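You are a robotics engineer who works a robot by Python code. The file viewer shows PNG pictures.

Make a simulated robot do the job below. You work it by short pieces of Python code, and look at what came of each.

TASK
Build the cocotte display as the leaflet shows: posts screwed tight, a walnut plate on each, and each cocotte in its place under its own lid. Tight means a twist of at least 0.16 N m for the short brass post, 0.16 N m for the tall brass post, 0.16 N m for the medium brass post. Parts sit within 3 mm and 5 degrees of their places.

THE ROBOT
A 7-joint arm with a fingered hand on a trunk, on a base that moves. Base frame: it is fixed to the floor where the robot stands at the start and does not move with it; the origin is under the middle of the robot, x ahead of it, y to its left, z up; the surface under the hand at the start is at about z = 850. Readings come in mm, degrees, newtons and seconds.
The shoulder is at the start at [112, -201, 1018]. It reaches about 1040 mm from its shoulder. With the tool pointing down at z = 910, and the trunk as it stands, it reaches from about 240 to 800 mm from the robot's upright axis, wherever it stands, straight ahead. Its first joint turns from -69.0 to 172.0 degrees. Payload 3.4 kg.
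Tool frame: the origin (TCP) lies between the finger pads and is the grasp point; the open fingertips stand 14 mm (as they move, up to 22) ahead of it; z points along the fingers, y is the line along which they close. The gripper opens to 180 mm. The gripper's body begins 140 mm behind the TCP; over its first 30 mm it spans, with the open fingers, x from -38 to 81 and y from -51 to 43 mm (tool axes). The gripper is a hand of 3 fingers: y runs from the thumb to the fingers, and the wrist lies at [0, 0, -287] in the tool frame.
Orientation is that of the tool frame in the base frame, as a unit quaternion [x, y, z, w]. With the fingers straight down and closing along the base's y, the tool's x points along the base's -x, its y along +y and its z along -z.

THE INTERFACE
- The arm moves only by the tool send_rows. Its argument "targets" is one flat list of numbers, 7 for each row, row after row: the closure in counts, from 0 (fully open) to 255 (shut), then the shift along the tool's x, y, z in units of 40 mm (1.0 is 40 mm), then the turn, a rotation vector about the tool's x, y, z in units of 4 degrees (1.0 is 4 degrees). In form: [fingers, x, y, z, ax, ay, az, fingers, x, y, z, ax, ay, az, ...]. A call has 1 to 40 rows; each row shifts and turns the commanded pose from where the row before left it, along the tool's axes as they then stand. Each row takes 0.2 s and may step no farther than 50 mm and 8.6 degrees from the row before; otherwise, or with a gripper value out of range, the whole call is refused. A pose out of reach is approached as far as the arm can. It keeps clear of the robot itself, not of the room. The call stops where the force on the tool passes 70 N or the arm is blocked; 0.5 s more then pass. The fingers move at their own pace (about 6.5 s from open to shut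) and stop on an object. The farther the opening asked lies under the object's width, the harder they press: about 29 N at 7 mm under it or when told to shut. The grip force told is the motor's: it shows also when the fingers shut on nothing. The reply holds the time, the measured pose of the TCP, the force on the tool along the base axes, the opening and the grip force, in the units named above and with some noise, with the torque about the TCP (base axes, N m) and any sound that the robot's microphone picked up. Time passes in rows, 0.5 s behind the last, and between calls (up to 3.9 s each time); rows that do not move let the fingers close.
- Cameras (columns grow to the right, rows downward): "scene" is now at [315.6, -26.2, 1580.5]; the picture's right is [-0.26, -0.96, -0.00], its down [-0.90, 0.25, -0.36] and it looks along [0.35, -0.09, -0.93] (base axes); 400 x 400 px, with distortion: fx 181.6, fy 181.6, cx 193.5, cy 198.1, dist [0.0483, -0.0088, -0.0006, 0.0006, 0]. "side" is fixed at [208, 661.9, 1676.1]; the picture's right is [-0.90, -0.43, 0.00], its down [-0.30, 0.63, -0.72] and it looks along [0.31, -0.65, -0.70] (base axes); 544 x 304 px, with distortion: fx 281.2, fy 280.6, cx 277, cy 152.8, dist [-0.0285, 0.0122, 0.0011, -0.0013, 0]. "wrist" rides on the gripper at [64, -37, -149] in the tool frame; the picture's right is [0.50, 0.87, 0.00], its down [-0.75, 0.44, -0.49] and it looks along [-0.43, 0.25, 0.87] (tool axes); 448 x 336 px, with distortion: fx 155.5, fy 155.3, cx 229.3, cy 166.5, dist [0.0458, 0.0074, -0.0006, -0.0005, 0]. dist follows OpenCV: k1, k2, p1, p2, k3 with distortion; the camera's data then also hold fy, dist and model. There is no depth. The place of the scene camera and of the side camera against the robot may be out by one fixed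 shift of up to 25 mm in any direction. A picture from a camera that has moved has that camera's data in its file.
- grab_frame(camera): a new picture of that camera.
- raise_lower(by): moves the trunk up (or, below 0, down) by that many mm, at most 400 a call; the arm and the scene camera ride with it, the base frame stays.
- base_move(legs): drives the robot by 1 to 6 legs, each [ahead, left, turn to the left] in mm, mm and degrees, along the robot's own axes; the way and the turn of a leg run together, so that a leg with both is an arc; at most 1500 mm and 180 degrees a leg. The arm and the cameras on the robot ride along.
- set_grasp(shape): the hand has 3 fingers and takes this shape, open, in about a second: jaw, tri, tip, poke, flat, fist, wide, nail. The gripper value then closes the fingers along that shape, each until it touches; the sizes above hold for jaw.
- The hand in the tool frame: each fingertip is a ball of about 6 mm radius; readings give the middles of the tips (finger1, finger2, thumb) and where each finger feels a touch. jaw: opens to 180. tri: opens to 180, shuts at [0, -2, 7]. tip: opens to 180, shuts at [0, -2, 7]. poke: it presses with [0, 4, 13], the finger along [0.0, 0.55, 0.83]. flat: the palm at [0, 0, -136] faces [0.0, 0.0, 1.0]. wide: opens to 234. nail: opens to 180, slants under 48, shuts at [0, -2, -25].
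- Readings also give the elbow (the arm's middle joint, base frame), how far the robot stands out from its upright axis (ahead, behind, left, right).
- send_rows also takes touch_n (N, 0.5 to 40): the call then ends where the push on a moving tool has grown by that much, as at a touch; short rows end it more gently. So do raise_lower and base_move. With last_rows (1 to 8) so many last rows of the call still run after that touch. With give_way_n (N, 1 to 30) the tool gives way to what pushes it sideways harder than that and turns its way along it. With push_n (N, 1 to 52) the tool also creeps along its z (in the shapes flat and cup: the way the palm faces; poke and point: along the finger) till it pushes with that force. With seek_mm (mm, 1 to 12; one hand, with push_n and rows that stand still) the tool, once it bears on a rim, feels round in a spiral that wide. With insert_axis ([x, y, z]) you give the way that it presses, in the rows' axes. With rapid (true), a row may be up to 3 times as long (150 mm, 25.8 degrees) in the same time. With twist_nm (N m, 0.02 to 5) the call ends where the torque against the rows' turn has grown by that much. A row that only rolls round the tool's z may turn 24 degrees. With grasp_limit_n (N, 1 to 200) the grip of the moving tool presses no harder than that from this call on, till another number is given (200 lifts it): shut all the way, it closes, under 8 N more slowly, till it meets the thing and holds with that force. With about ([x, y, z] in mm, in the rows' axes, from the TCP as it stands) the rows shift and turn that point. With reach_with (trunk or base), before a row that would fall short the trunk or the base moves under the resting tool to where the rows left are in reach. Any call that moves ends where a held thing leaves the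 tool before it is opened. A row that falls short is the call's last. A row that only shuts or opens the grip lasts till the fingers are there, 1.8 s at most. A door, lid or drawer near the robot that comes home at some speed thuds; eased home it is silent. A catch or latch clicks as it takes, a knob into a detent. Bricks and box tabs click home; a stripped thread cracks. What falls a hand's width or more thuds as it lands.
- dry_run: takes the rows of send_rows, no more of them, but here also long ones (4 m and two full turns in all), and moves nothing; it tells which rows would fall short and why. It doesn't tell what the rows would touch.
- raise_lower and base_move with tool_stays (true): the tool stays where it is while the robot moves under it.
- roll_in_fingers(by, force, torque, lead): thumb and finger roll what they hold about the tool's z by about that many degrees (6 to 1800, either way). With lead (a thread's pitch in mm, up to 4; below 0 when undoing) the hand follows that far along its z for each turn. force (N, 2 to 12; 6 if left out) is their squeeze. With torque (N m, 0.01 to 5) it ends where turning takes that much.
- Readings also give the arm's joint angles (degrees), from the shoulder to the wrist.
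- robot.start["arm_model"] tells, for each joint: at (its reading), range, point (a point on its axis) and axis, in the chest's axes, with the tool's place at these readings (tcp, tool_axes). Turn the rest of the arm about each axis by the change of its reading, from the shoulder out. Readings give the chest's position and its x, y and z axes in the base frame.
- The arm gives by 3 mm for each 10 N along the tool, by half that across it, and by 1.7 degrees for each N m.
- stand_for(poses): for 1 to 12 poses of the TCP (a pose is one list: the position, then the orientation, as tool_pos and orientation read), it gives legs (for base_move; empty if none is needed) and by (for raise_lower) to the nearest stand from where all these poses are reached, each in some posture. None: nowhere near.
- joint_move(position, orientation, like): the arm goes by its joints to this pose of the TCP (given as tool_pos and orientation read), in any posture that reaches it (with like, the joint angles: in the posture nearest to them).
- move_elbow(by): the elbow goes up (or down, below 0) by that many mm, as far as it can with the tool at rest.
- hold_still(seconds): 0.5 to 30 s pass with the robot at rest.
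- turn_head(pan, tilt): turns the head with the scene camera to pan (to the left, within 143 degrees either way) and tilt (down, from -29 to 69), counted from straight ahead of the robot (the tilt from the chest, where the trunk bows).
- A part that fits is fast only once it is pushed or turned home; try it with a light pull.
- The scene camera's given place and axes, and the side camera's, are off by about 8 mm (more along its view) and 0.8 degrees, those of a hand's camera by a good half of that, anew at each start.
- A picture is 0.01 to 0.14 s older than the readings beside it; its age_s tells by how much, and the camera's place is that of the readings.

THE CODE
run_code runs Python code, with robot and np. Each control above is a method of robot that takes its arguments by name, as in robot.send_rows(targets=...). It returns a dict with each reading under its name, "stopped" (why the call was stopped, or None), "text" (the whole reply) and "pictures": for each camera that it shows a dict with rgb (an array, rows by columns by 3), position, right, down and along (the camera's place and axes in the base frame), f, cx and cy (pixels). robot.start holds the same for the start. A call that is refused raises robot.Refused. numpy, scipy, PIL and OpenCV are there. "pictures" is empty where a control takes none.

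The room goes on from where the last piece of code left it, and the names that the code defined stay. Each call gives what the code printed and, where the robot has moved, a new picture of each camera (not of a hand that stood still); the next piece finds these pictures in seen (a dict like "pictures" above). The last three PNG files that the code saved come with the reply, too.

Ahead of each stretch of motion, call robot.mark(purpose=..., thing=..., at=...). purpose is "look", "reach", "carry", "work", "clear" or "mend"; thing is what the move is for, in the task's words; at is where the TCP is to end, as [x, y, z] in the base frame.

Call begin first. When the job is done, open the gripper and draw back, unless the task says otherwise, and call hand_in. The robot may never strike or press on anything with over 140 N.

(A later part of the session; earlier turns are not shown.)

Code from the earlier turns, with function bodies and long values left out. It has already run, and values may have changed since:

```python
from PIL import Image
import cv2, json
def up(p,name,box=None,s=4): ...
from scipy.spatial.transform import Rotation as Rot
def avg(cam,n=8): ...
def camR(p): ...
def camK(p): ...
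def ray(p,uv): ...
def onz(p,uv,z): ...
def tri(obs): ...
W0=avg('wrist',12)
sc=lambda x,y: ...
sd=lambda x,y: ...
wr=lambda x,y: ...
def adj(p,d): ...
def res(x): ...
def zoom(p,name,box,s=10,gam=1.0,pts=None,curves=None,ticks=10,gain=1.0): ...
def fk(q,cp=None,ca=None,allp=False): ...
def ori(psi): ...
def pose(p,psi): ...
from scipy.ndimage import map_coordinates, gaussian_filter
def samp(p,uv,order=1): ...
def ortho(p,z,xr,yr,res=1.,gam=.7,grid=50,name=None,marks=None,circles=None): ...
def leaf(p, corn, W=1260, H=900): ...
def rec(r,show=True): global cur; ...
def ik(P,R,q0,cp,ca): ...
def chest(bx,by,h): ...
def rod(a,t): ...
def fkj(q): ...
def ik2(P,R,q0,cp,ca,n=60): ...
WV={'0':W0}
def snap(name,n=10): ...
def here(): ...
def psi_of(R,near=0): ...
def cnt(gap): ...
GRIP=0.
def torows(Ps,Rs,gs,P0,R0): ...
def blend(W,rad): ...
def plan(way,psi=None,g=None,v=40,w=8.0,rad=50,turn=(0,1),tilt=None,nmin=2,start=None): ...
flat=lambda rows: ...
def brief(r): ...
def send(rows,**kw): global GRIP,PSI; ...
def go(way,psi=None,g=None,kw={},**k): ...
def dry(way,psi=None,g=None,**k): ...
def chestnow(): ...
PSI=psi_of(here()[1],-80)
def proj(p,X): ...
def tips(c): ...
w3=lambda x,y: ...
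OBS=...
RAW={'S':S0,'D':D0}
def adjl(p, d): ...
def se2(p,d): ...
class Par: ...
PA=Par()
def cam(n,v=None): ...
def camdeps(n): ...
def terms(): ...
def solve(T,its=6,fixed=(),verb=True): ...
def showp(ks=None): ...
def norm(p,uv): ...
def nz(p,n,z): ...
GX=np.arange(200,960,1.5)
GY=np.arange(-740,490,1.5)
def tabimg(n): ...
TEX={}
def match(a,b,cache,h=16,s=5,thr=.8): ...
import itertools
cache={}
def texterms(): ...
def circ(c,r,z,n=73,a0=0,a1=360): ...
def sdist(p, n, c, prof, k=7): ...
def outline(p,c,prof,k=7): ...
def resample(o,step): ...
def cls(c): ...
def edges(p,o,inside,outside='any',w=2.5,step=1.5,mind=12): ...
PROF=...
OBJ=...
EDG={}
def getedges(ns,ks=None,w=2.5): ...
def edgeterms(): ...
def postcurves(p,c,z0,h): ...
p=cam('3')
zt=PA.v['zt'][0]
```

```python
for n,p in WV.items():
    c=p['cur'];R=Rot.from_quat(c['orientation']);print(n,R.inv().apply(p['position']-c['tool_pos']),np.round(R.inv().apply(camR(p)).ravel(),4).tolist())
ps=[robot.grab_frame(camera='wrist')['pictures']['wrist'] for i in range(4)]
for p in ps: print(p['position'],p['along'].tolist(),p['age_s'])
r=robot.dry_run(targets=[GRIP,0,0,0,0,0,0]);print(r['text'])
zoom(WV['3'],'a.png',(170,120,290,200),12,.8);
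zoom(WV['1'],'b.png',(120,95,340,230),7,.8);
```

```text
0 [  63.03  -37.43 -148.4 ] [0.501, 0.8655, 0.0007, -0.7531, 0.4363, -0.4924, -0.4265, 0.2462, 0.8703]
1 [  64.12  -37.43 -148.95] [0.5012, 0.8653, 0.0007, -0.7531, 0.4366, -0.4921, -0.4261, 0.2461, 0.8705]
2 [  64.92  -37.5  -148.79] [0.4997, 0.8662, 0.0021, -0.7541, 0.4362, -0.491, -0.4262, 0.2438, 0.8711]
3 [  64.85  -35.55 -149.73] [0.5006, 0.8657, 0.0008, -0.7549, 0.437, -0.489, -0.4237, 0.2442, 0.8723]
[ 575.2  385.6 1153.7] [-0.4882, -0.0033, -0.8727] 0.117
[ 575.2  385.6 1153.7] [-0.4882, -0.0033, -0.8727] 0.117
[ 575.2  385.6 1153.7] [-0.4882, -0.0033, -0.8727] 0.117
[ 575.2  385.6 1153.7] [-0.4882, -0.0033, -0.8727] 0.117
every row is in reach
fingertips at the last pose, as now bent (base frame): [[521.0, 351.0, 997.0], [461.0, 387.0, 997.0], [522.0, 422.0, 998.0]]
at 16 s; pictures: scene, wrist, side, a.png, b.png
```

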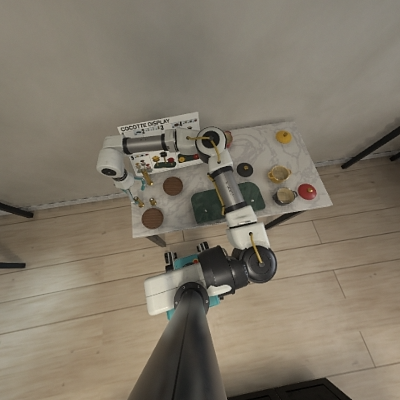

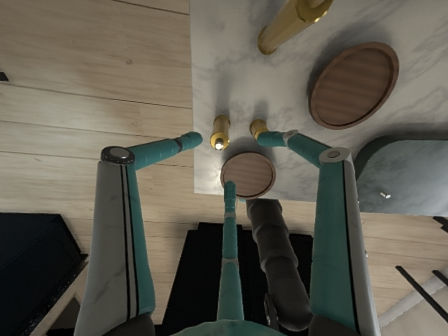

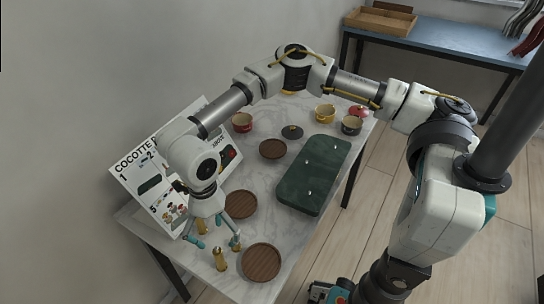

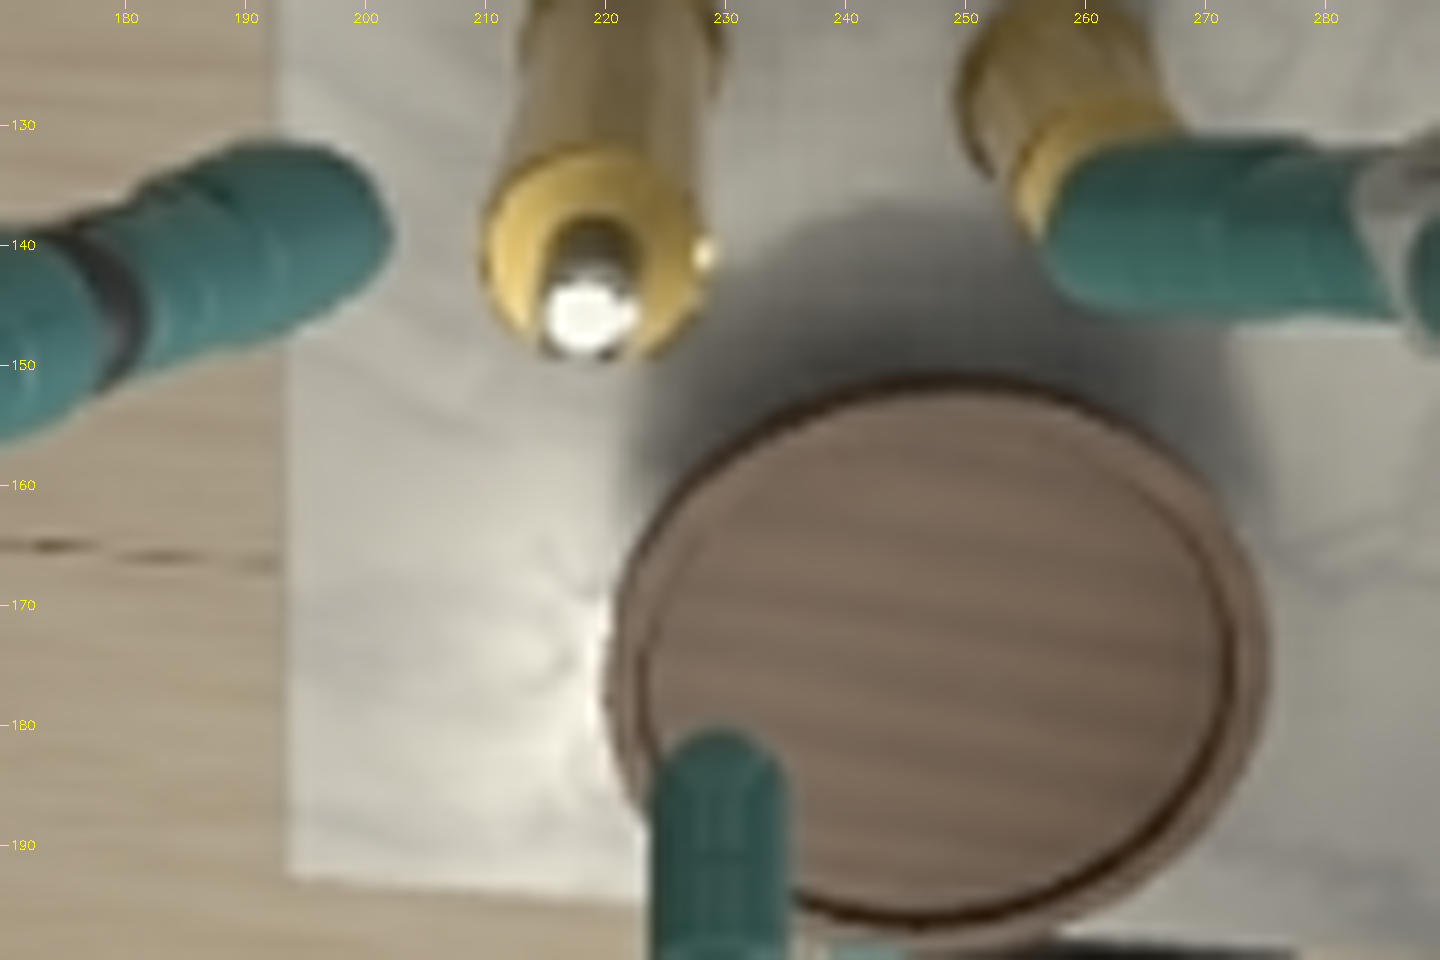

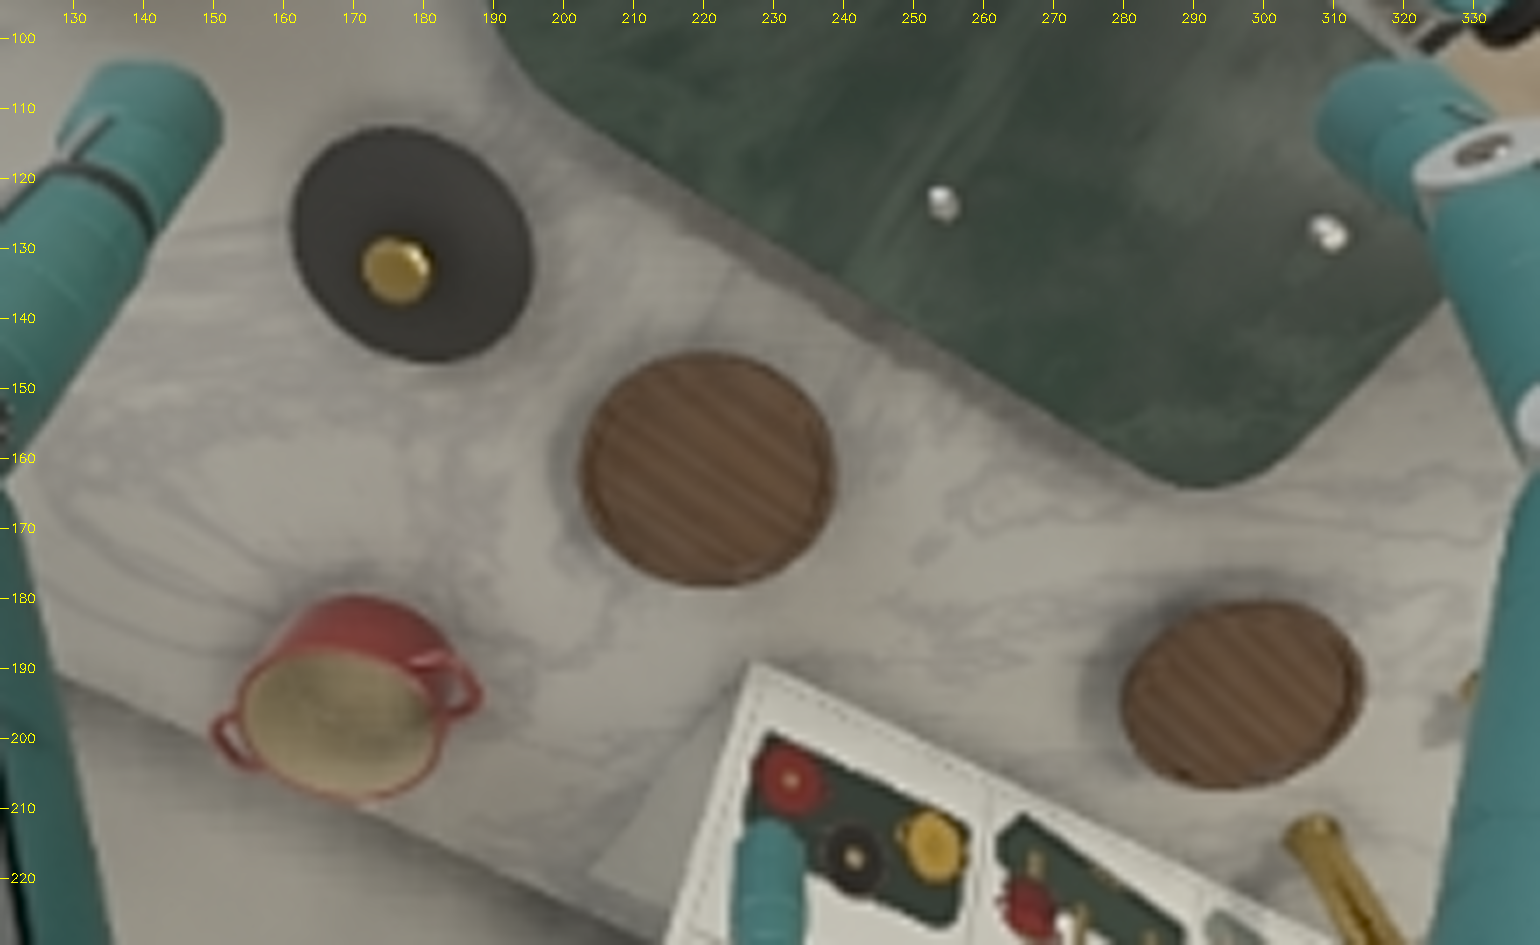

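```python
MT=np.array([64.1,-37.1,-148.9]);MR=np.array([[0.5,0.866,0],[-0.754,0.4353,-0.4919],[-0.426,0.246,0.8707]]);U_,_,V_=np.linalg.svd(MR);MR=U_@V_
def fuse(p):
    if 'pos_given' in p: return p
    c=p['cur'];Rq=Rot.from_quat(c['orientation']);Rc=Rot.from_matrix(camR(p).T@MR);R=Rot.concatenate([Rq,Rc]).mean([.5,.5])
    p['pos_given']=p['position'].copy();p['position']=.3*p['position']+.7*(np.array(c['tool_pos'])+R.apply(MT))
    p['right'],p['down'],p['along']=MR@R.as_matrix().T;p['R']=R;p['tcp']=p['position']-R.apply(MT);return p
for p in WV.values(): fuse(p)
def snap(name,n=10):
    p=avg('wrist',n);p['cur']=dict(cur);WV[name]=fuse(p);return p
TC=dict(W0);TC['position']=MT.copy();TC['right'],TC['down'],TC['along']=MR
def tcam(p=None,v=None):
    q=adjl(TC,(v or PA.v)['mount'])
    if p is not None: q['rgb']=p['rgb'];q['rgbf']=p['rgbf']
    return q
FT=np.array(WV['1']['cur']['fingertips']+WV['3']['cur']['fingertips']);FU=np.array([(317.2,111.8),(229.3,217.6),(141.6,111.8),(263.8,138.5),(229.4,186.2),(194.7,138.8)])
EXTRA=[([],['mount'],lambda v,c:((proj(tcam(v=v),FT)-FU)/.7).ravel(),'tips')]
def allterms(): return terms()+texterms()+edgeterms()+EXTRA
solve(allterms(),4);showp(['mount','zt','pmed','pstudL','v3']);print(proj(tcam(),FT)-FU)
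p=cam('3');zt=PA.v['zt'][0];print(onz(p,[[218.3,146]],zt+116),onz(p,[[219.1,141.2]],zt+102),onz(p,[[221.5,123.3]],zt+2))
robot.mark(purpose='reach',thing='medium brass post',at=[502,399,894])
r=go([[501.8,399.3,975],[501.8,399.3,894]],-150,cnt(48),v=18,rad=25)
snap('4');p=cam('4')
zoom(p,'a.png',(185,115,275,225),10,.8,curves=postcurves(p,[501.8,399.3],zt,102));
```

```text
{'pt': (141, 0.26), 'kn': (6, 1.23), 'tex': (672, 0.52), 'eplate': (1035, 0.21), 'elid': (474, 0.21), 'epot': (157, 0.45), 'tips': (12, 1.26)}
mount [-0.09 -1.36 -2.67  0.08  0.07  0.05] +- [0.38 0.4  0.62 0.06 0.07 0.08]
zt [846.3] +- [0.77]
pmed [500.47 399.92 961.44] +- [1.01 1.07 1.57]
pstudL [356.34  55.02 887.49] +- [1.07 1.11 1.62]
v3 [ 0.03  0.08  0.48 -0.03  0.05 -0.02] +- [0.44 0.43 0.39 0.06 0.07 0.05]
[[-0.05 -0.74]
 [ 0.16  0.41]
 [ 0.22  0.11]
 [-2.49  1.09]
 [-0.67 -0.94]
 [ 0.8   0.55]]
[[500.53 400.4  962.3 ]] [[502.08 400.   948.3 ]] [[502.19 400.38 848.3 ]]
t 18.3 stop: None pos [500.6, 398.9, 895.5] psi -150.0 zax [-0.08  0.14] F [-0.4, 0.1, -0.3] T [0.03, 0.01, -0.01] gap 49.0 gf 0.0 q [92.8, -0.7, -106.2, 76.1, -84.6, 74.4, 15.9]
    {'fingertips': [[26.3, 15.1, 7.5], [-25.8, 14.5, 6.5], [-0.6, -31.1, 6.7]], "joints allow a turn about the tool's z of": [160.0, -180.0]}
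at 18 s; pictures: scene, wrist, side, a.png
```

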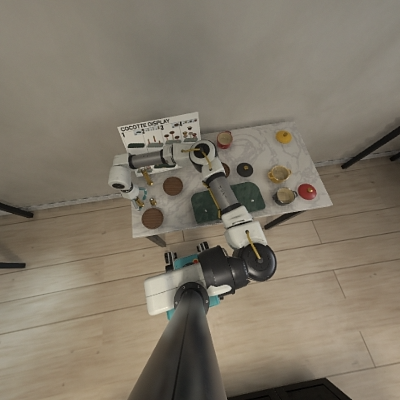

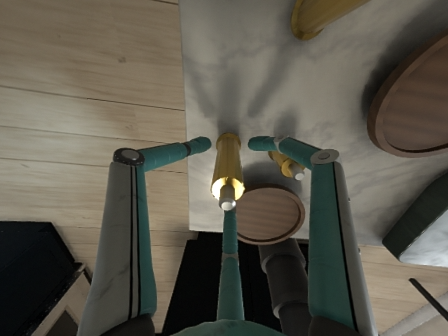

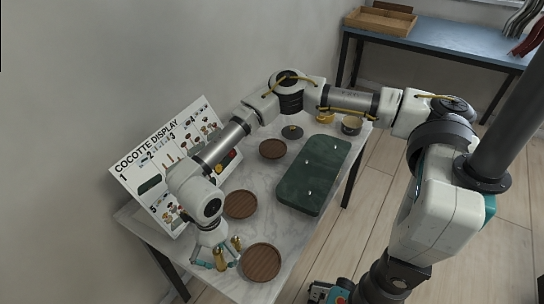

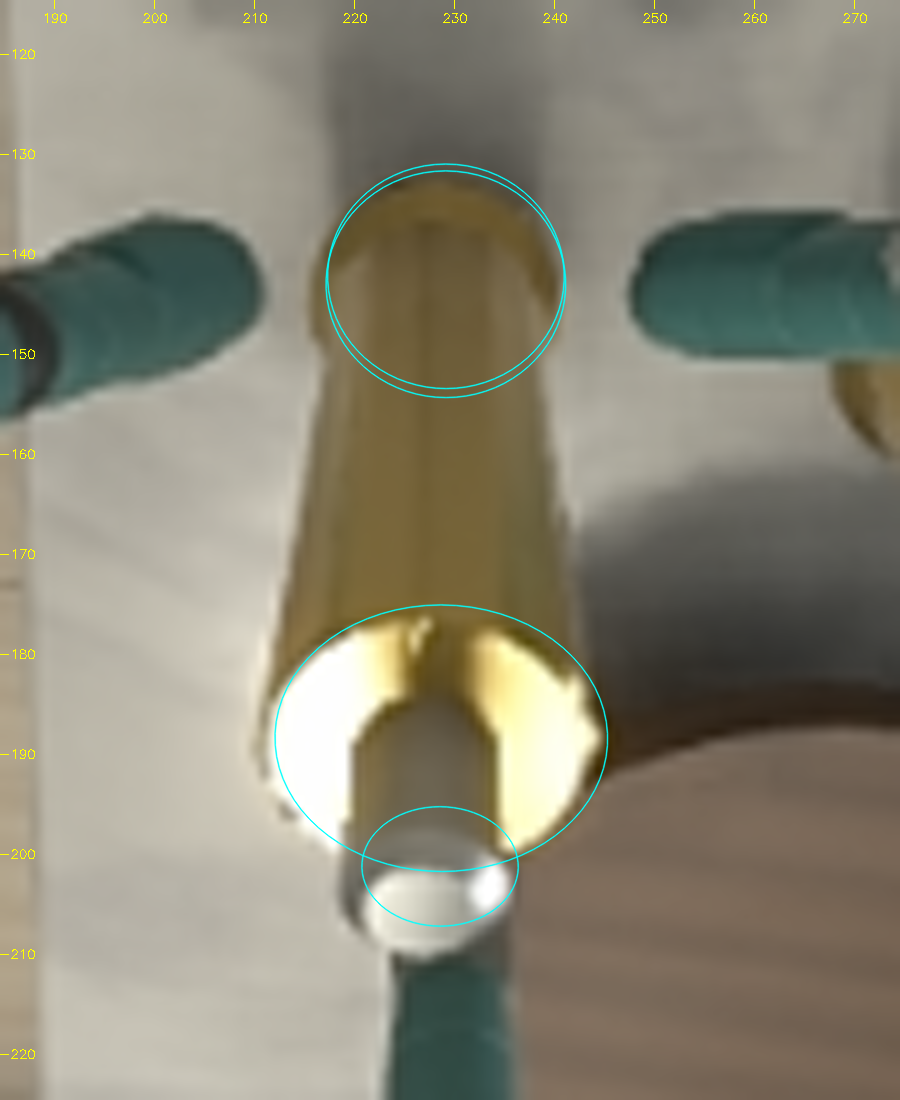

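```python
tc=tcam();print(onz(tc,[[228.0,144.2]],895.5-848.3),onz(tc,[[227.3,188.8]],895.5-947.3),onz(tc,[[227,205]],895.5-964))
def still(g,n=1): return [[g,0,0,0,0,0,0]]*n
def step(g,d,dpsi=0,n=1):
    R=here()[1];rows=[]
    for i in range(n):
        rows.append([g,*(R.inv().apply(np.array(d,float)/n)/40),0,0,dpsi/n/4]);R=R*Rot.from_rotvec([0,0,np.radians(dpsi/n)])
    return rows
r=send(step(255,[0,1.1,0])+still(255,3))
snap('5',5);zoom(cam('5'),'a.png',(185,115,275,225),7,.8,curves=[proj(tcam(),circ([0,0],r_,z_)) for r_,z_ in[(16.5,47),(13,-51.8),(5.5,-67)]]);
```

```text
[[-1.03 -1.31 47.2 ]] [[ -0.25  -1.73 -51.8 ]] [[ -1.44  -1.11 -68.5 ]]
t 19.7 stop: None pos [500.8, 400.4, 896.2] psi -149.9 zax [-0.05  0.25] F [0.2, -0.3, -0.8] T [0.02, 0.01, 0.02] gap 23.7 gf 18.5 q [92.8, -0.9, -106.2, 76.0, -84.6, 74.4, 16.0]
    {'mean force': [0.13, 0.22, 0.18], 'fingertips': [[16.2, 8.8, 8.3], [-16.6, 9.6, 7.1], [0.3, -20.1, 7.0]], 'touch': [[11.1, 6.8, 8.2], [-10.0, 6.1, 8.2], [-1.3, -14.0, 6.5]], "joints allow a turn about the tool's z of": [160.0, -180.0]}
at 20 s; pictures: scene, wrist, side, a.png
```

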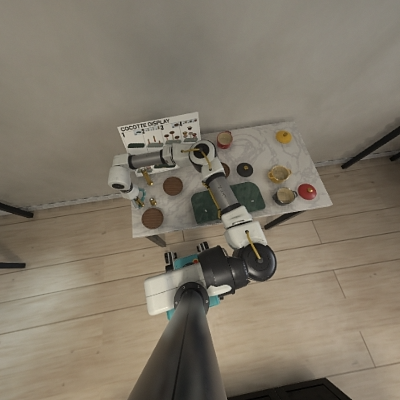

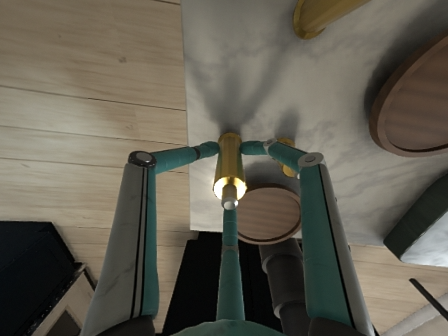

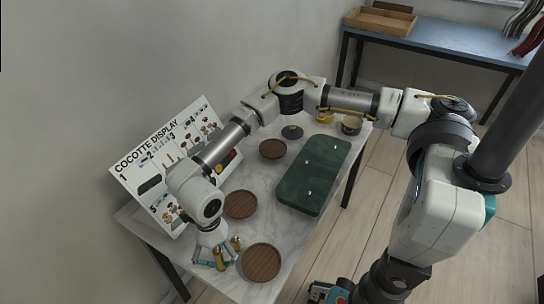

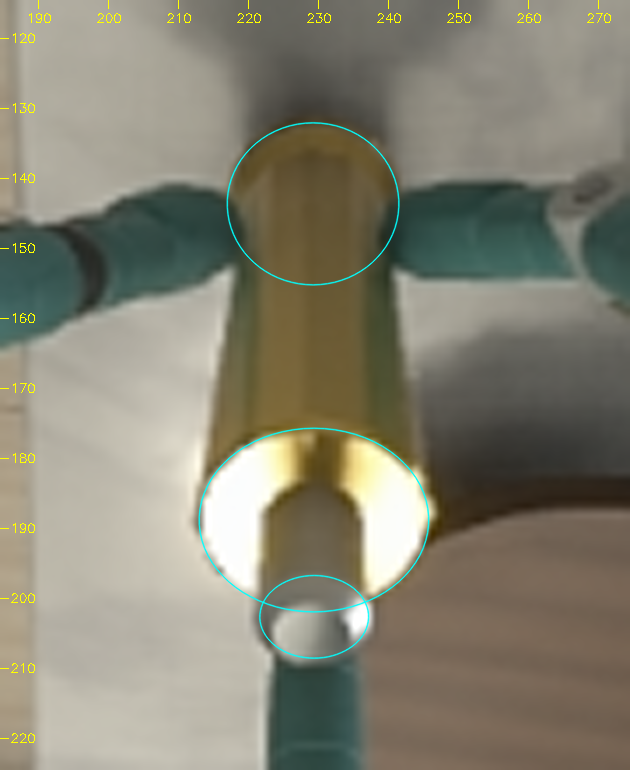

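```python
robot.mark(purpose='carry',thing='medium brass post',at=[356,55,937])
r=go([[500.8,400.4,1005],[430,200,1000],[382,68,962]],-305,255,v=26,rad=45,turn=(.08,1))
snap('6');p=cam('6')
zoom(p,'a.png',(185,100,285,225),9,.8,pts=proj(p,PA.v['pstudL']),curves=[proj(tcam(),circ([0,0],r_,z_)) for r_,z_ in[(16.5,47),(13,-51.8),(5.5,-67)]]);
```

```text
t 25.0 stop: None pos [382.2, 69.4, 960.8] psi -305.0 zax [0.   0.26] F [-0.8, 0.5, -1.3] T [0.0, -0.01, 0.01] gap 24.8 gf 29.3 q [98.1, 54.7, -101.7, 128.0, -90.8, 82.8, -142.0]
    {'fingertips': [[14.4, 8.8, 6.4], [-14.6, 9.1, 7.8], [-0.2, -14.3, 4.9]], 'touch': [[11.0, 8.0, 6.2], [-11.3, 7.8, 7.7], [-0.1, -12.7, 4.9]], "joints allow a turn about the tool's z of": [310.0, -30.0]}
at 25 s; pictures: scene, wrist, side, a.png
```

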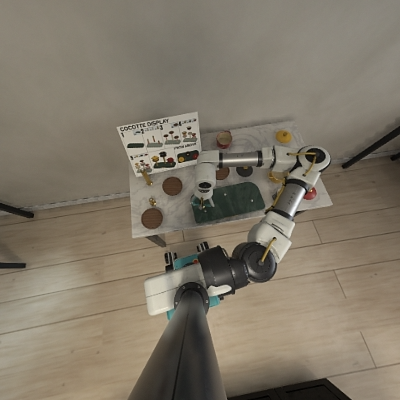

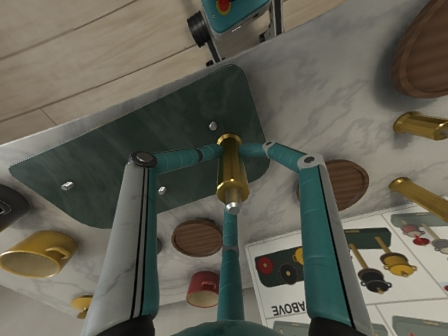

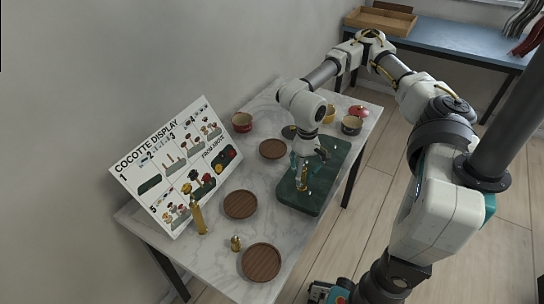

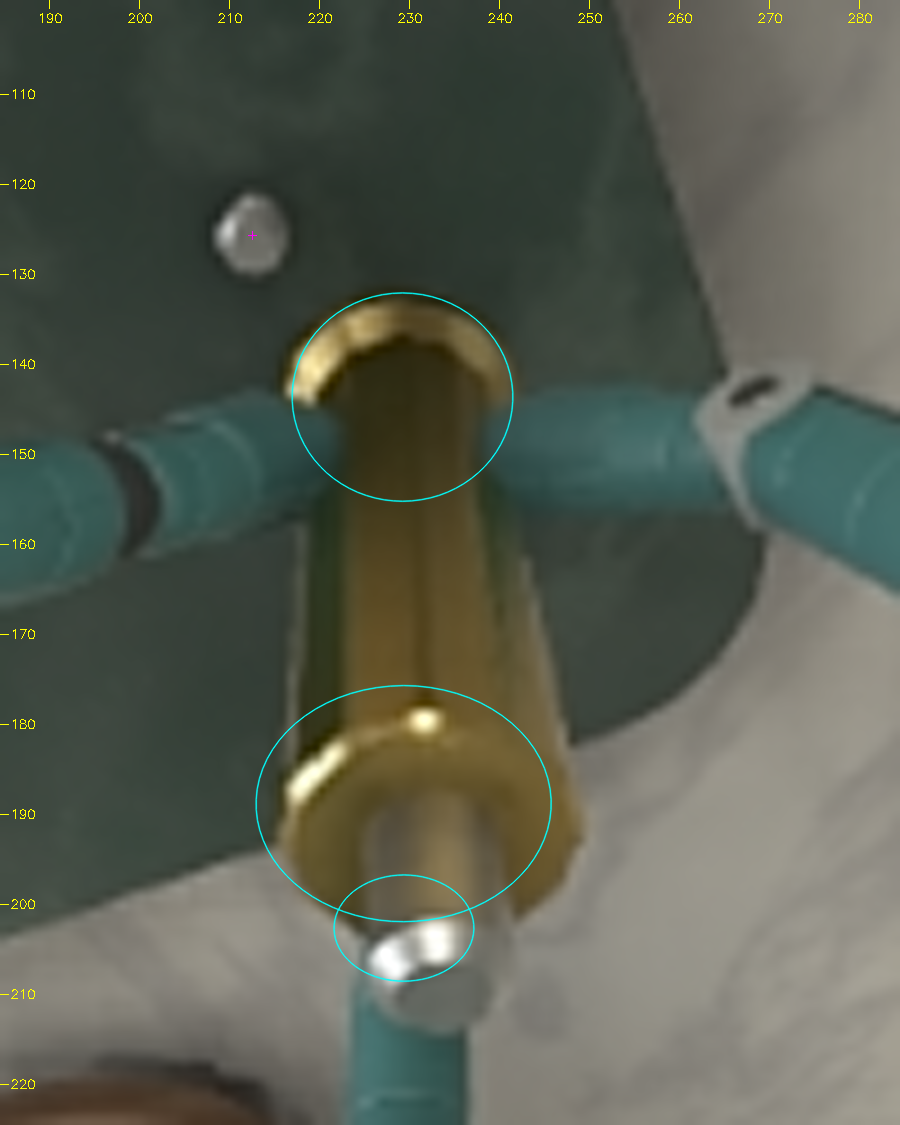

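```python
def addview(n,others=None,ks=None,verb=True):
    PA.add('v'+n,np.zeros(6),[.5]*3+[.08]*3)
    cache={};o=[(a,match(a,n,cache)) for a in (others or ['S','D','0','1','2'])]
    getedges([n],ks,2.2)
    if verb:print(o,[(k[1],len(e[0])) for k,e in EDG.items() if k[0]==n])
addview('4');addview('6')
def mosaic(items,name,half=9,s=14,gam=.7,cols=6):
    ims=[]
    for n,X,cv in items:
        p=cam(n) if isinstance(n,str) else n;u,v=np.round(proj(p,X)[0]).astype(int);H,W=p['rgb'].shape[:2]
        if not(half<=u<W-half and half<=v<H-half):continue
        a=zoom(p,None,(u-half,v-half,u+half,v+half),s,gam,curves=[proj(p,c) for c in cv],ticks=5 if half<20 else 10);cv2.putText(a,n if isinstance(n,str) else '',(a.shape[1]-40,a.shape[0]-10),0,.6,(255,255,255),1);ims.append(a)
    while len(ims)%min(cols,len(ims)):ims.append(ims[0]*0)
    Image.fromarray(np.vstack([np.hstack(ims[i:i+cols]) for i in range(0,len(ims),cols)])).save(name)
OBS['studL'].append(('6',np.array([212.6,125.5])))
solve(allterms(),4);showp(['mount','zt','pstudL','pstudC','pstudR','v6','st0'])
it=[]
for k,ns in [('studL','12366D'),('studC','0126'),('studR','016')]:
    X=PA.v['p'+k];it+=[(n,X,[circ(X,5,880),circ(X,5,892)]) for n in dict.fromkeys(ns)]
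mosaic(it,'a.png')
```

```text
[('S', 1), ('D', 1), ('0', 0), ('1', 0), ('2', 0)] [('pl2', 35), ('pl3', 40)]
[('S', 23), ('D', 23), ('0', 3), ('1', 14), ('2', 16)] [('pl1', 66), ('pl2', 69), ('pl3', 40), ('kB', 18), ('cY', 72), ('cB', 28), ('cR', 30)]
{'pt': (143, 0.27), 'kn': (6, 1.33), 'tex': (830, 0.52), 'eplate': (1285, 0.22), 'elid': (492, 0.21), 'epot': (287, 0.42), 'tips': (12, 1.13)}
mount [-0.03 -1.47 -2.88  0.08  0.1  -0.02] +- [0.33 0.36 0.6  0.05 0.06 0.08]
zt [846.62] +- [0.7]
pstudL [355.99  55.13 887.88] +- [0.81 0.87 1.53]
pstudC [420.42 -82.43 886.45] +- [1.07 0.97 2.31]
pstudR [ 345.22 -214.12  885.63] +- [1.23 1.34 3.26]
v6 [-0.18  0.12  0.03  0.02  0.02  0.04] +- [0.35 0.35 0.3  0.04 0.05 0.04]
st0 [1.25 0.82 0.  ] +- [1.04 0.84 0.09]
at 25 s; pictures: a.png
```

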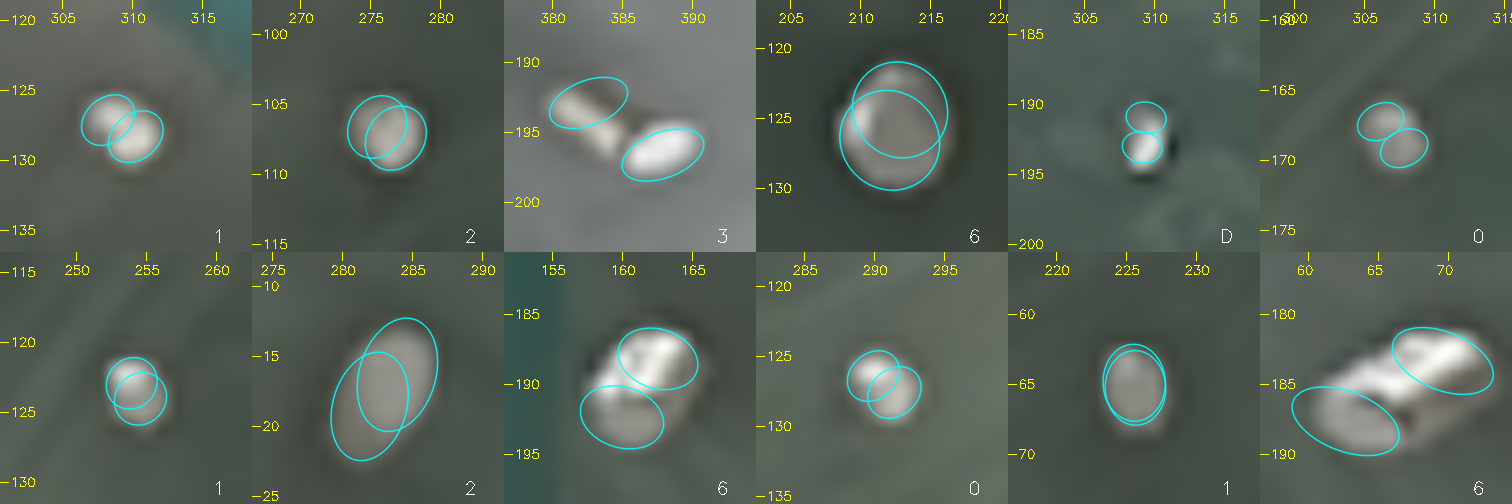

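```python
def held(psi,foot,f,d):
    d=np.array(d,float);d/=np.linalg.norm(d);Ra=Rot.from_rotvec(np.cross(d,[0,0,1]));R=ori(psi)*Ra
    return np.array(foot)-R.apply(f),np.degrees((R*ori(psi).inv()).as_rotvec())
fM=[-.4,-1.2,47.5];dM=[0,-.041,1]
P,tl=held(-320,[356.1,55.1,895],fM,dM);print(P,tl)
robot.mark(purpose='carry',thing='medium brass post',at=[356,55,932])
r=go([P+[0,0,8],P],-320,255,v=10,rad=8,tilt=tl)
print('foot',here()[0]+here()[1].apply(fM))
r=send(still(255,6),push_n=6,seek_mm=3)
print(r['text']);print('foot',here()[0]+here()[1].apply(fM))
```

```text
[355.31  54.79 942.51] [ 1.8  -1.51 -0.  ]
t 26.8 stop: None pos [355.7, 53.9, 943.1] psi -319.9 zax [1.38 1.45] F [0.6, 0.6, -1.8] T [-0.01, -0.02, 0.06] gap 24.8 gf 29.0 q [96.9, 60.0, -104.0, 133.7, -95.4, 79.8, -155.9]
    {'fingertips': [[14.4, 8.8, 6.4], [-14.6, 9.1, 7.8], [-0.2, -14.3, 4.9]], 'touch': [[11.1, 7.8, 6.0], [-11.9, 8.4, 7.0], [0.9, -12.3, 5.0]], "joints allow a turn about the tool's z of": [330.0, -10.0]}
foot [356.38  53.92 895.59]
t 44.7 stop: None pos [355.1, 55.6, 933.5] psi -319.9 zax [1.38 1.45] F [0.3, 0.8, 4.4] T [-0.06, 0.07, -0.04] gap 23.7 gf 29.5 q [93.9, 59.9, -102.5, 133.5, -97.1, 80.1, -155.9]
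    {'mean force': [-0.83, 0.57, 2.02], 'fingertips': [[14.2, 9.8, 6.6], [-13.8, 10.0, 6.6], [0.6, -15.4, 6.1]], 'touch': [[11.4, 8.4, 6.1], [-11.2, 7.4, 6.9], [0.4, -12.7, 6.1]], "joints allow a turn about the tool's z of": [330.0, -10.0], 'the tool went since the first touch': [-0.2, -0.1, 0.0]}
clock: 44.7
tool_pos: [355.1, 55.6, 933.5]
orientation: [0.343, 0.939, 0.016, 0.007]
force: [0.3, 0.8, 4.4]
mean force: [-0.83, 0.57, 2.02]
ft_torque: [-0.06, 0.07, -0.04]
finger_gap: 23.7
grasp_force: 29.5
shape: jaw
fingertips: [[14.2, 9.8, 6.6], [-13.8, 10.0, 6.6], [0.6, -15.4, 6.1]]
touch: [[11.4, 8.4, 6.1], [-11.2, 7.4, 6.9], [0.4, -12.7, 6.1]]
joint angles: [93.9, 59.9, -102.5, 133.5, -97.1, 80.1, -155.9]
elbow: [281.1, -294.2, 1279.0]
joints allow a turn about the tool's z of: [330.0, -10.0]
the tool went since the first touch: [-0.2, -0.1, 0.0]
trunk travel left (down, up): [-380.0, 162.0]
robot x, y, heading: [37.8, 224.1, 0.2]
stands out: [423.0, 275.0, 255.0, 595.0]
chest position: [43.8, 219.3, 1274.6]
chest axes: [[0.9997, -0.0001, -0.0237], [0.0002, 1.0, 0.0036], [0.0237, -0.0036, 0.9997]]
head pan, tilt: [-15.3, 68.8]
foot [355.78  55.62 885.99]
at 45 s; pictures: scene, wrist, side
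```

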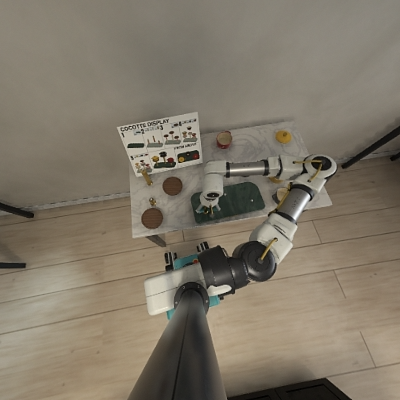

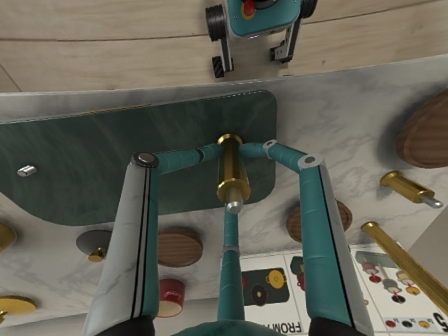

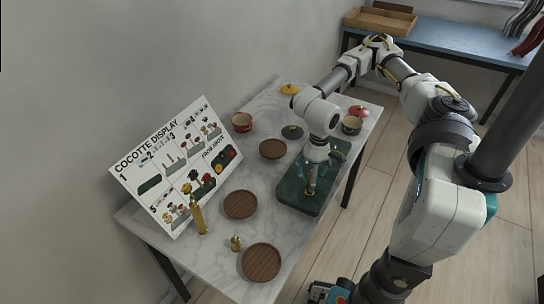

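```python
snap('7',6);addview('7');p=cam('7');D7=avg('side',3)
def side(n=3):
    q=avg('side',n);p=cam('D');p['rgb']=q['rgb'];p['rgbf']=q['rgbf'];return p
d=side()
a=zoom(p,None,(190,115,270,225),7,.8,curves=[proj(tcam(),circ([0,0],r_,z_)) for r_,z_ in[(16.5,47),(13,-51.8),(5.5,-67)]])
b=zoom(d,None,(290,160,330,215),14,.7,curves=[proj(d,circ([356,55.1],16.3,886))])
c=zoom(d,None,(290,160,330,215),14,.7)
Image.fromarray(np.hstack([a,b,c])).save('a.png')
```

```text
[('S', 21), ('D', 15), ('0', 7), ('1', 14), ('2', 6)] [('pl1', 46), ('pl2', 49), ('pl3', 31), ('kB', 34), ('cR', 34)]
at 45 s; pictures: a.png
```

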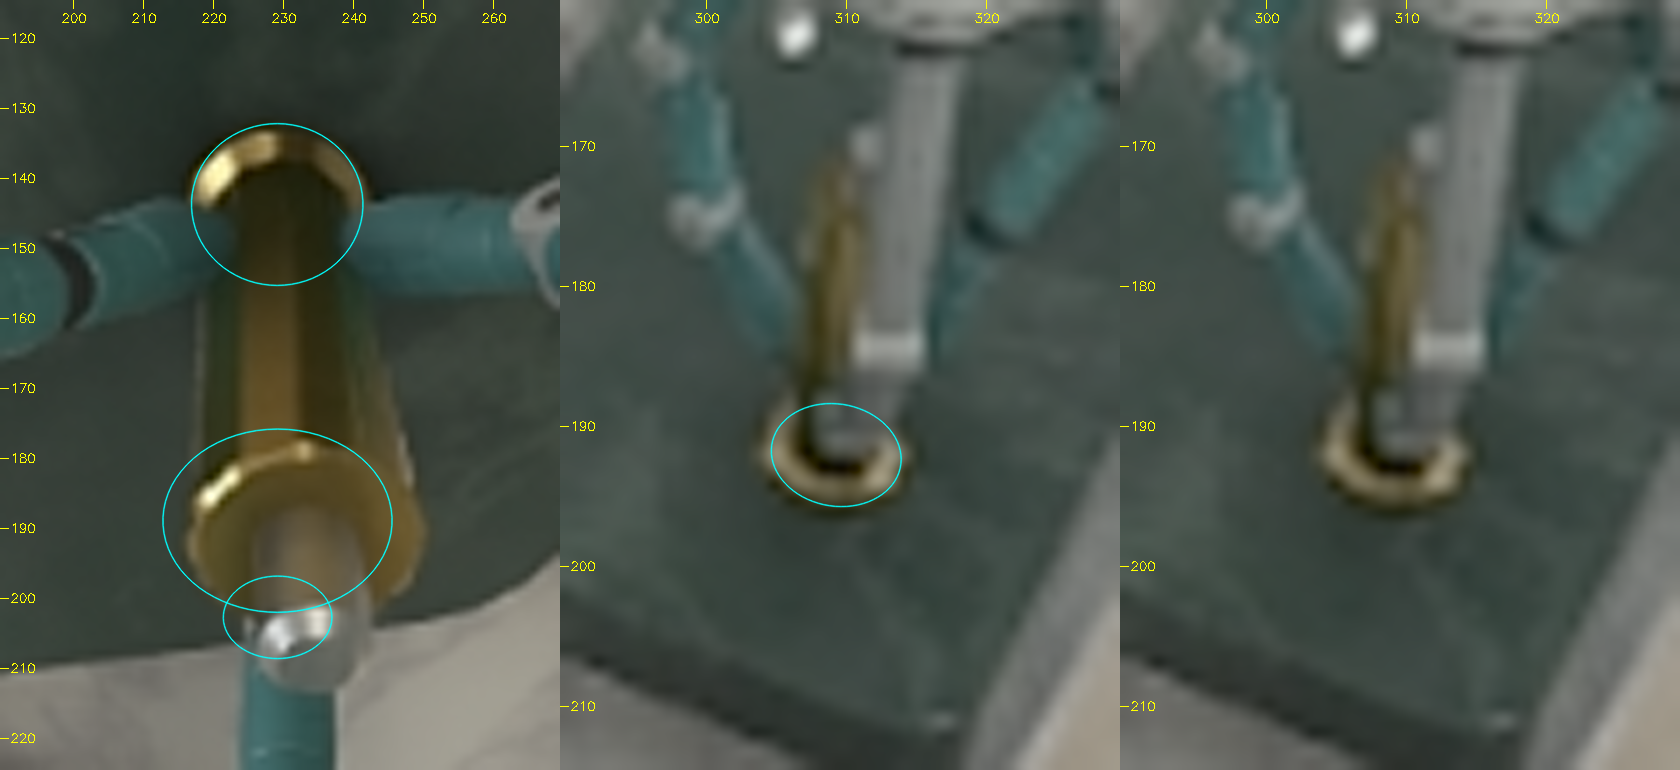

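```python
def screw(deg,about,w=8.0,push=4,tw=.25,g=255,**kw):
    n=int(np.ceil(abs(deg)/w));ax=here()[1].inv().apply([0,0,-1])
    rows=[[g,0,0,0,*(ax*deg/n/4)]]*n
    if push: kw['push_n']=push
    return send(rows,about=[float(v) for v in about],twist_nm=tw,**kw)
robot.mark(purpose='work',thing='medium brass post',at=[356,55,930])
r=screw(250,[-.2,-.8,47.5],tw=.22)
print('foot',here()[0]+here()[1].apply(fM))
```

```text
t 51.8 stop: None pos [356.6, 54.1, 932.4] psi -70.2 zax [-1.36  1.14] F [0.9, 4.0, 3.3] T [-0.03, -0.05, 0.05] gap 24.0 gf 28.8 q [77.6, 59.8, -84.3, 131.0, -97.7, 89.4, 90.8]
    {'fingertips': [[14.2, 9.2, 6.4], [-13.8, 10.0, 6.6], [-0.6, -16.0, 6.4]], 'touch': [[10.3, 8.5, 5.4], [-10.8, 8.0, 6.0], [0.3, -12.6, 5.6]], "joints allow a turn about the tool's z of": [80.0, -260.0]}
foot [356.73  55.02 884.89]
at 52 s; pictures: scene, wrist, side
```

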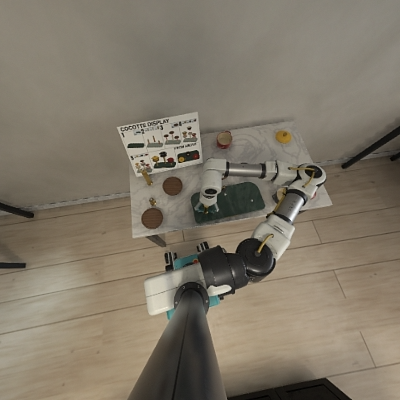

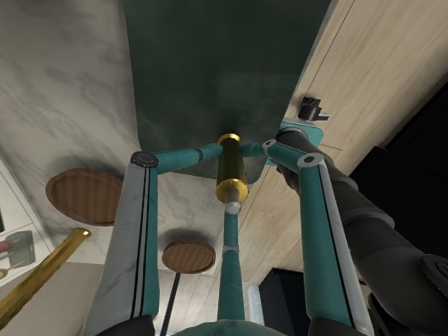

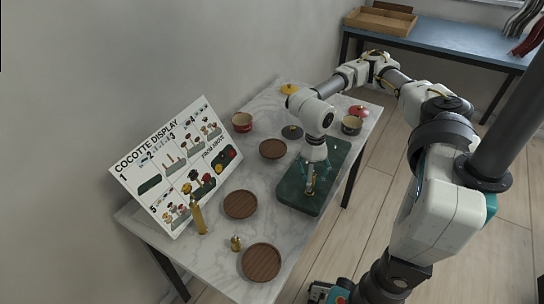

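```python
snap('8',8);addview('8')
r=screw(72,[-.2,-.8,47.5],tw=.22,w=6)
print('foot',here()[0]+here()[1].apply(fM))
snap('9',8);addview('9')
solve(allterms(),4);showp(['mount','zt','pstudL','v7','v8','v9','st0'])
for n in '789':
    p=cam(n);Rt=camR(p).T@camR(tcam());print(n,p['position']-Rt@tcam()['position'])
# height of the marble base's top from its veins
def zscore(a,b,z,xr,yr):
    X,Y=np.meshgrid(np.arange(*xr,1.),np.arange(*yr,1.),indexing='ij');Pn=np.c_[X.ravel(),Y.ravel(),np.full(X.size,z)];o=[]
    for n in(a,b):
        p=cam(n);I=samp(p,proj(p,Pn)).mean(1).reshape(X.shape);o.append((gaussian_filter(I,1.5)-gaussian_filter(I,6)).ravel())
    return np.corrcoef(*o)[0,1]
zs=np.arange(872,890,.5)
for a,b,xr,yr in[('1','7',(310,365),(-20,25)),('2','7',(310,365),(-20,25)),('1','2',(370,460),(-60,30)),('0','1',(360,455),(-260,-110))]:
    s=[zscore(a,b,z,xr,yr) for z in zs];print(a,b,zs[np.argmax(s)],max(s))
```

```text
[('S', 17), ('D', 16), ('0', 0), ('1', 10), ('2', 11)] [('pl2', 94), ('pl3', 69)]
t 54.8 stop: None pos [355.4, 53.5, 931.6] psi 2.2 zax [0.37 1.48] F [3.3, 3.6, 0.5] T [-0.06, 0.02, 0.01] gap 24.0 gf 28.9 q [72.9, 60.3, -79.0, 132.9, -100.1, 91.0, 163.6]
    {'fingertips': [[14.2, 9.2, 6.4], [-13.8, 10.0, 6.6], [-0.5, -15.3, 5.8]], 'touch': [[10.2, 8.2, 6.1], [-11.6, 8.2, 6.1], [0.6, -11.4, 6.0]], "joints allow a turn about the tool's z of": [10.0, -330.0]}
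foot [356.06  53.51 884.09]
[('S', 13), ('D', 12), ('0', 1), ('1', 8), ('2', 12)] [('pl1', 96), ('pl2', 61), ('pl3', 57), ('cR', 48)]
{'pt': (143, 0.26), 'kn': (6, 1.31), 'tex': (1154, 0.5), 'eplate': (1788, 0.24), 'elid': (526, 0.25), 'epot': (369, 0.45), 'tips': (12, 1.21)}
mount [-0.27 -1.52 -2.99  0.07  0.13 -0.05] +- [0.28 0.34 0.57 0.04 0.05 0.07]
zt [846.69] +- [0.65]
pstudL [355.91  55.23 888.01] +- [0.78 0.85 1.52]
v7 [-0.32 -0.8  -0.74  0.02 -0.03  0.02] +- [0.28 0.29 0.27 0.03 0.04 0.03]
v8 [ 0.37  0.01  0.17 -0.06 -0.04  0.08] +- [0.34 0.34 0.3  0.05 0.05 0.04]
v9 [-0.04  0.28  0.08  0.   -0.07  0.19] +- [0.28 0.3  0.27 0.04 0.04 0.04]
st0 [ 1.4   1.05 -0.07] +- [0.98 0.77 0.08]
7 [355.    54.39 932.99]
8 [357.08  54.32 932.69]
9 [355.63  54.52 931.7 ]
1 7 881.0 0.043321826564186316
2 7 879.5 0.42991273339699415
1 2 880.5 0.9195294467972437
0 1 879.5 0.9200469710329647
at 55 s; pictures: scene, wrist, side
```

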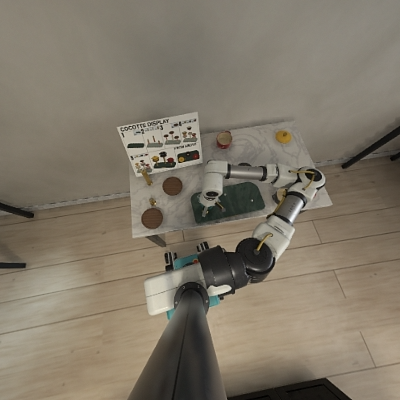

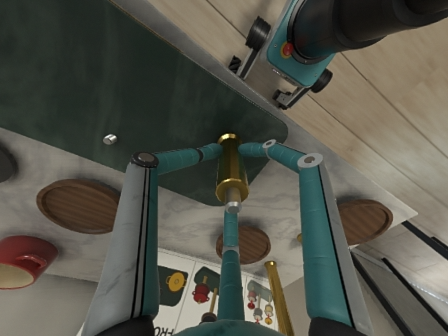

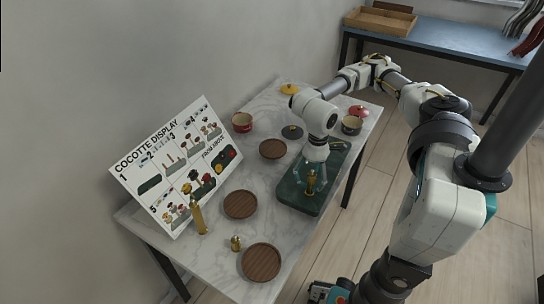

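```python
def rolls(deg,g,w=24):
    n=1
    while True:
        k=np.arange(n)+.5;sp=np.minimum(1,np.minimum(k,n-k)/1.0);a=deg*sp/sp.sum()
        if abs(a).max()<=w-.05:break
        n+=1
    return [[g,0,0,0,0,0,x/4] for x in a]
def level_row(g,d,dpsi):
    P,R=here();return torows([P+np.array(d)],[ori(psi_of(R,PSI)+dpsi)],[g],P,R)
robot.mark(purpose='work',thing='medium brass post',at=[356,55,929])
go_=cnt(38)
r=send(still(go_)+level_row(go_,[.8,1.0,0],-7)+rolls(-320,go_)+still(255,2),grasp_limit_n=12)
```

```text
t 61.1 stop: None pos [355.3, 54.9, 930.5] psi -324.8 zax [-0.18  0.18] F [-0.9, -1.7, 0.5] T [-0.01, -0.04, 0.0] gap 23.6 gf 11.8 q [85.1, 58.6, -92.9, 132.0, -97.9, 86.3, -161.1]
    {'mean force': [-0.26, -1.19, 0.42], 'fingertips': [[14.8, 8.5, 7.1], [-14.9, 9.1, 6.7], [0.0, -15.6, 6.2]], 'touch': [[12.4, 7.1, 6.8], [-12.5, 7.5, 7.1], [0.4, -11.9, 6.5]], "joints allow a turn about the tool's z of": [330.0, -10.0]}
at 61 s; pictures: scene, wrist, side
```

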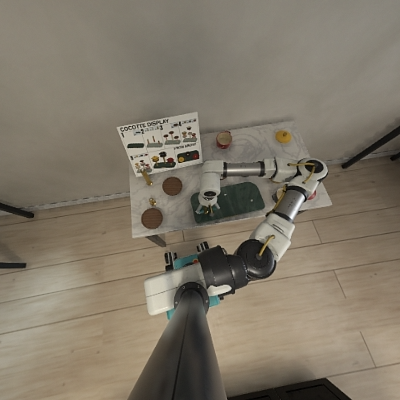

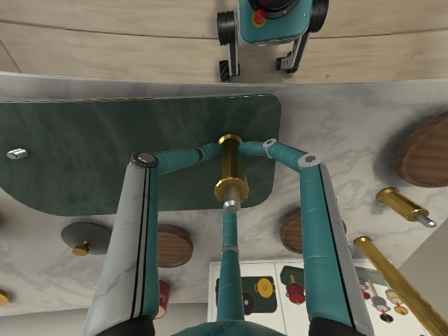

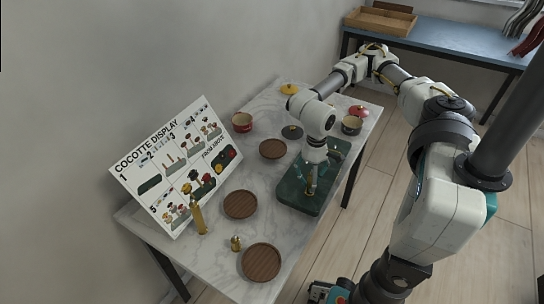

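```python
snap('10',6)
r=send(rolls(325,255,12),push_n=3,twist_nm=.15)
snap('11',6)
cv_=[proj(tcam(),circ([0,0],r_,z_)) for r_,z_ in[(16.5,47),(13,-51.8),(5.5,-67)]]
Image.fromarray(np.hstack([zoom(WV[n],None,(200,120,260,220),7,.8,curves=cv_) for n in['5','10','11']])).save('a.png')
```

```text
t 67.6 stop: None pos [356.5, 54.6, 927.6] psi 0.1 zax [-0.23 -0.11] F [1.8, -0.3, 1.1] T [-0.03, -0.01, 0.04] gap 24.7 gf 11.7 q [63.4, 57.2, -68.6, 132.2, -102.8, 98.2, 161.2]
    {'fingertips': [[15.2, 8.5, 5.9], [-15.0, 8.1, 7.5], [-0.1, -16.0, 6.2]], 'touch': [[12.0, 7.6, 6.1], [-12.3, 6.8, 7.2], [-0.5, -13.0, 5.0]], "joints allow a turn about the tool's z of": [10.0, -330.0]}
at 68 s; pictures: scene, wrist, side, a.png
```

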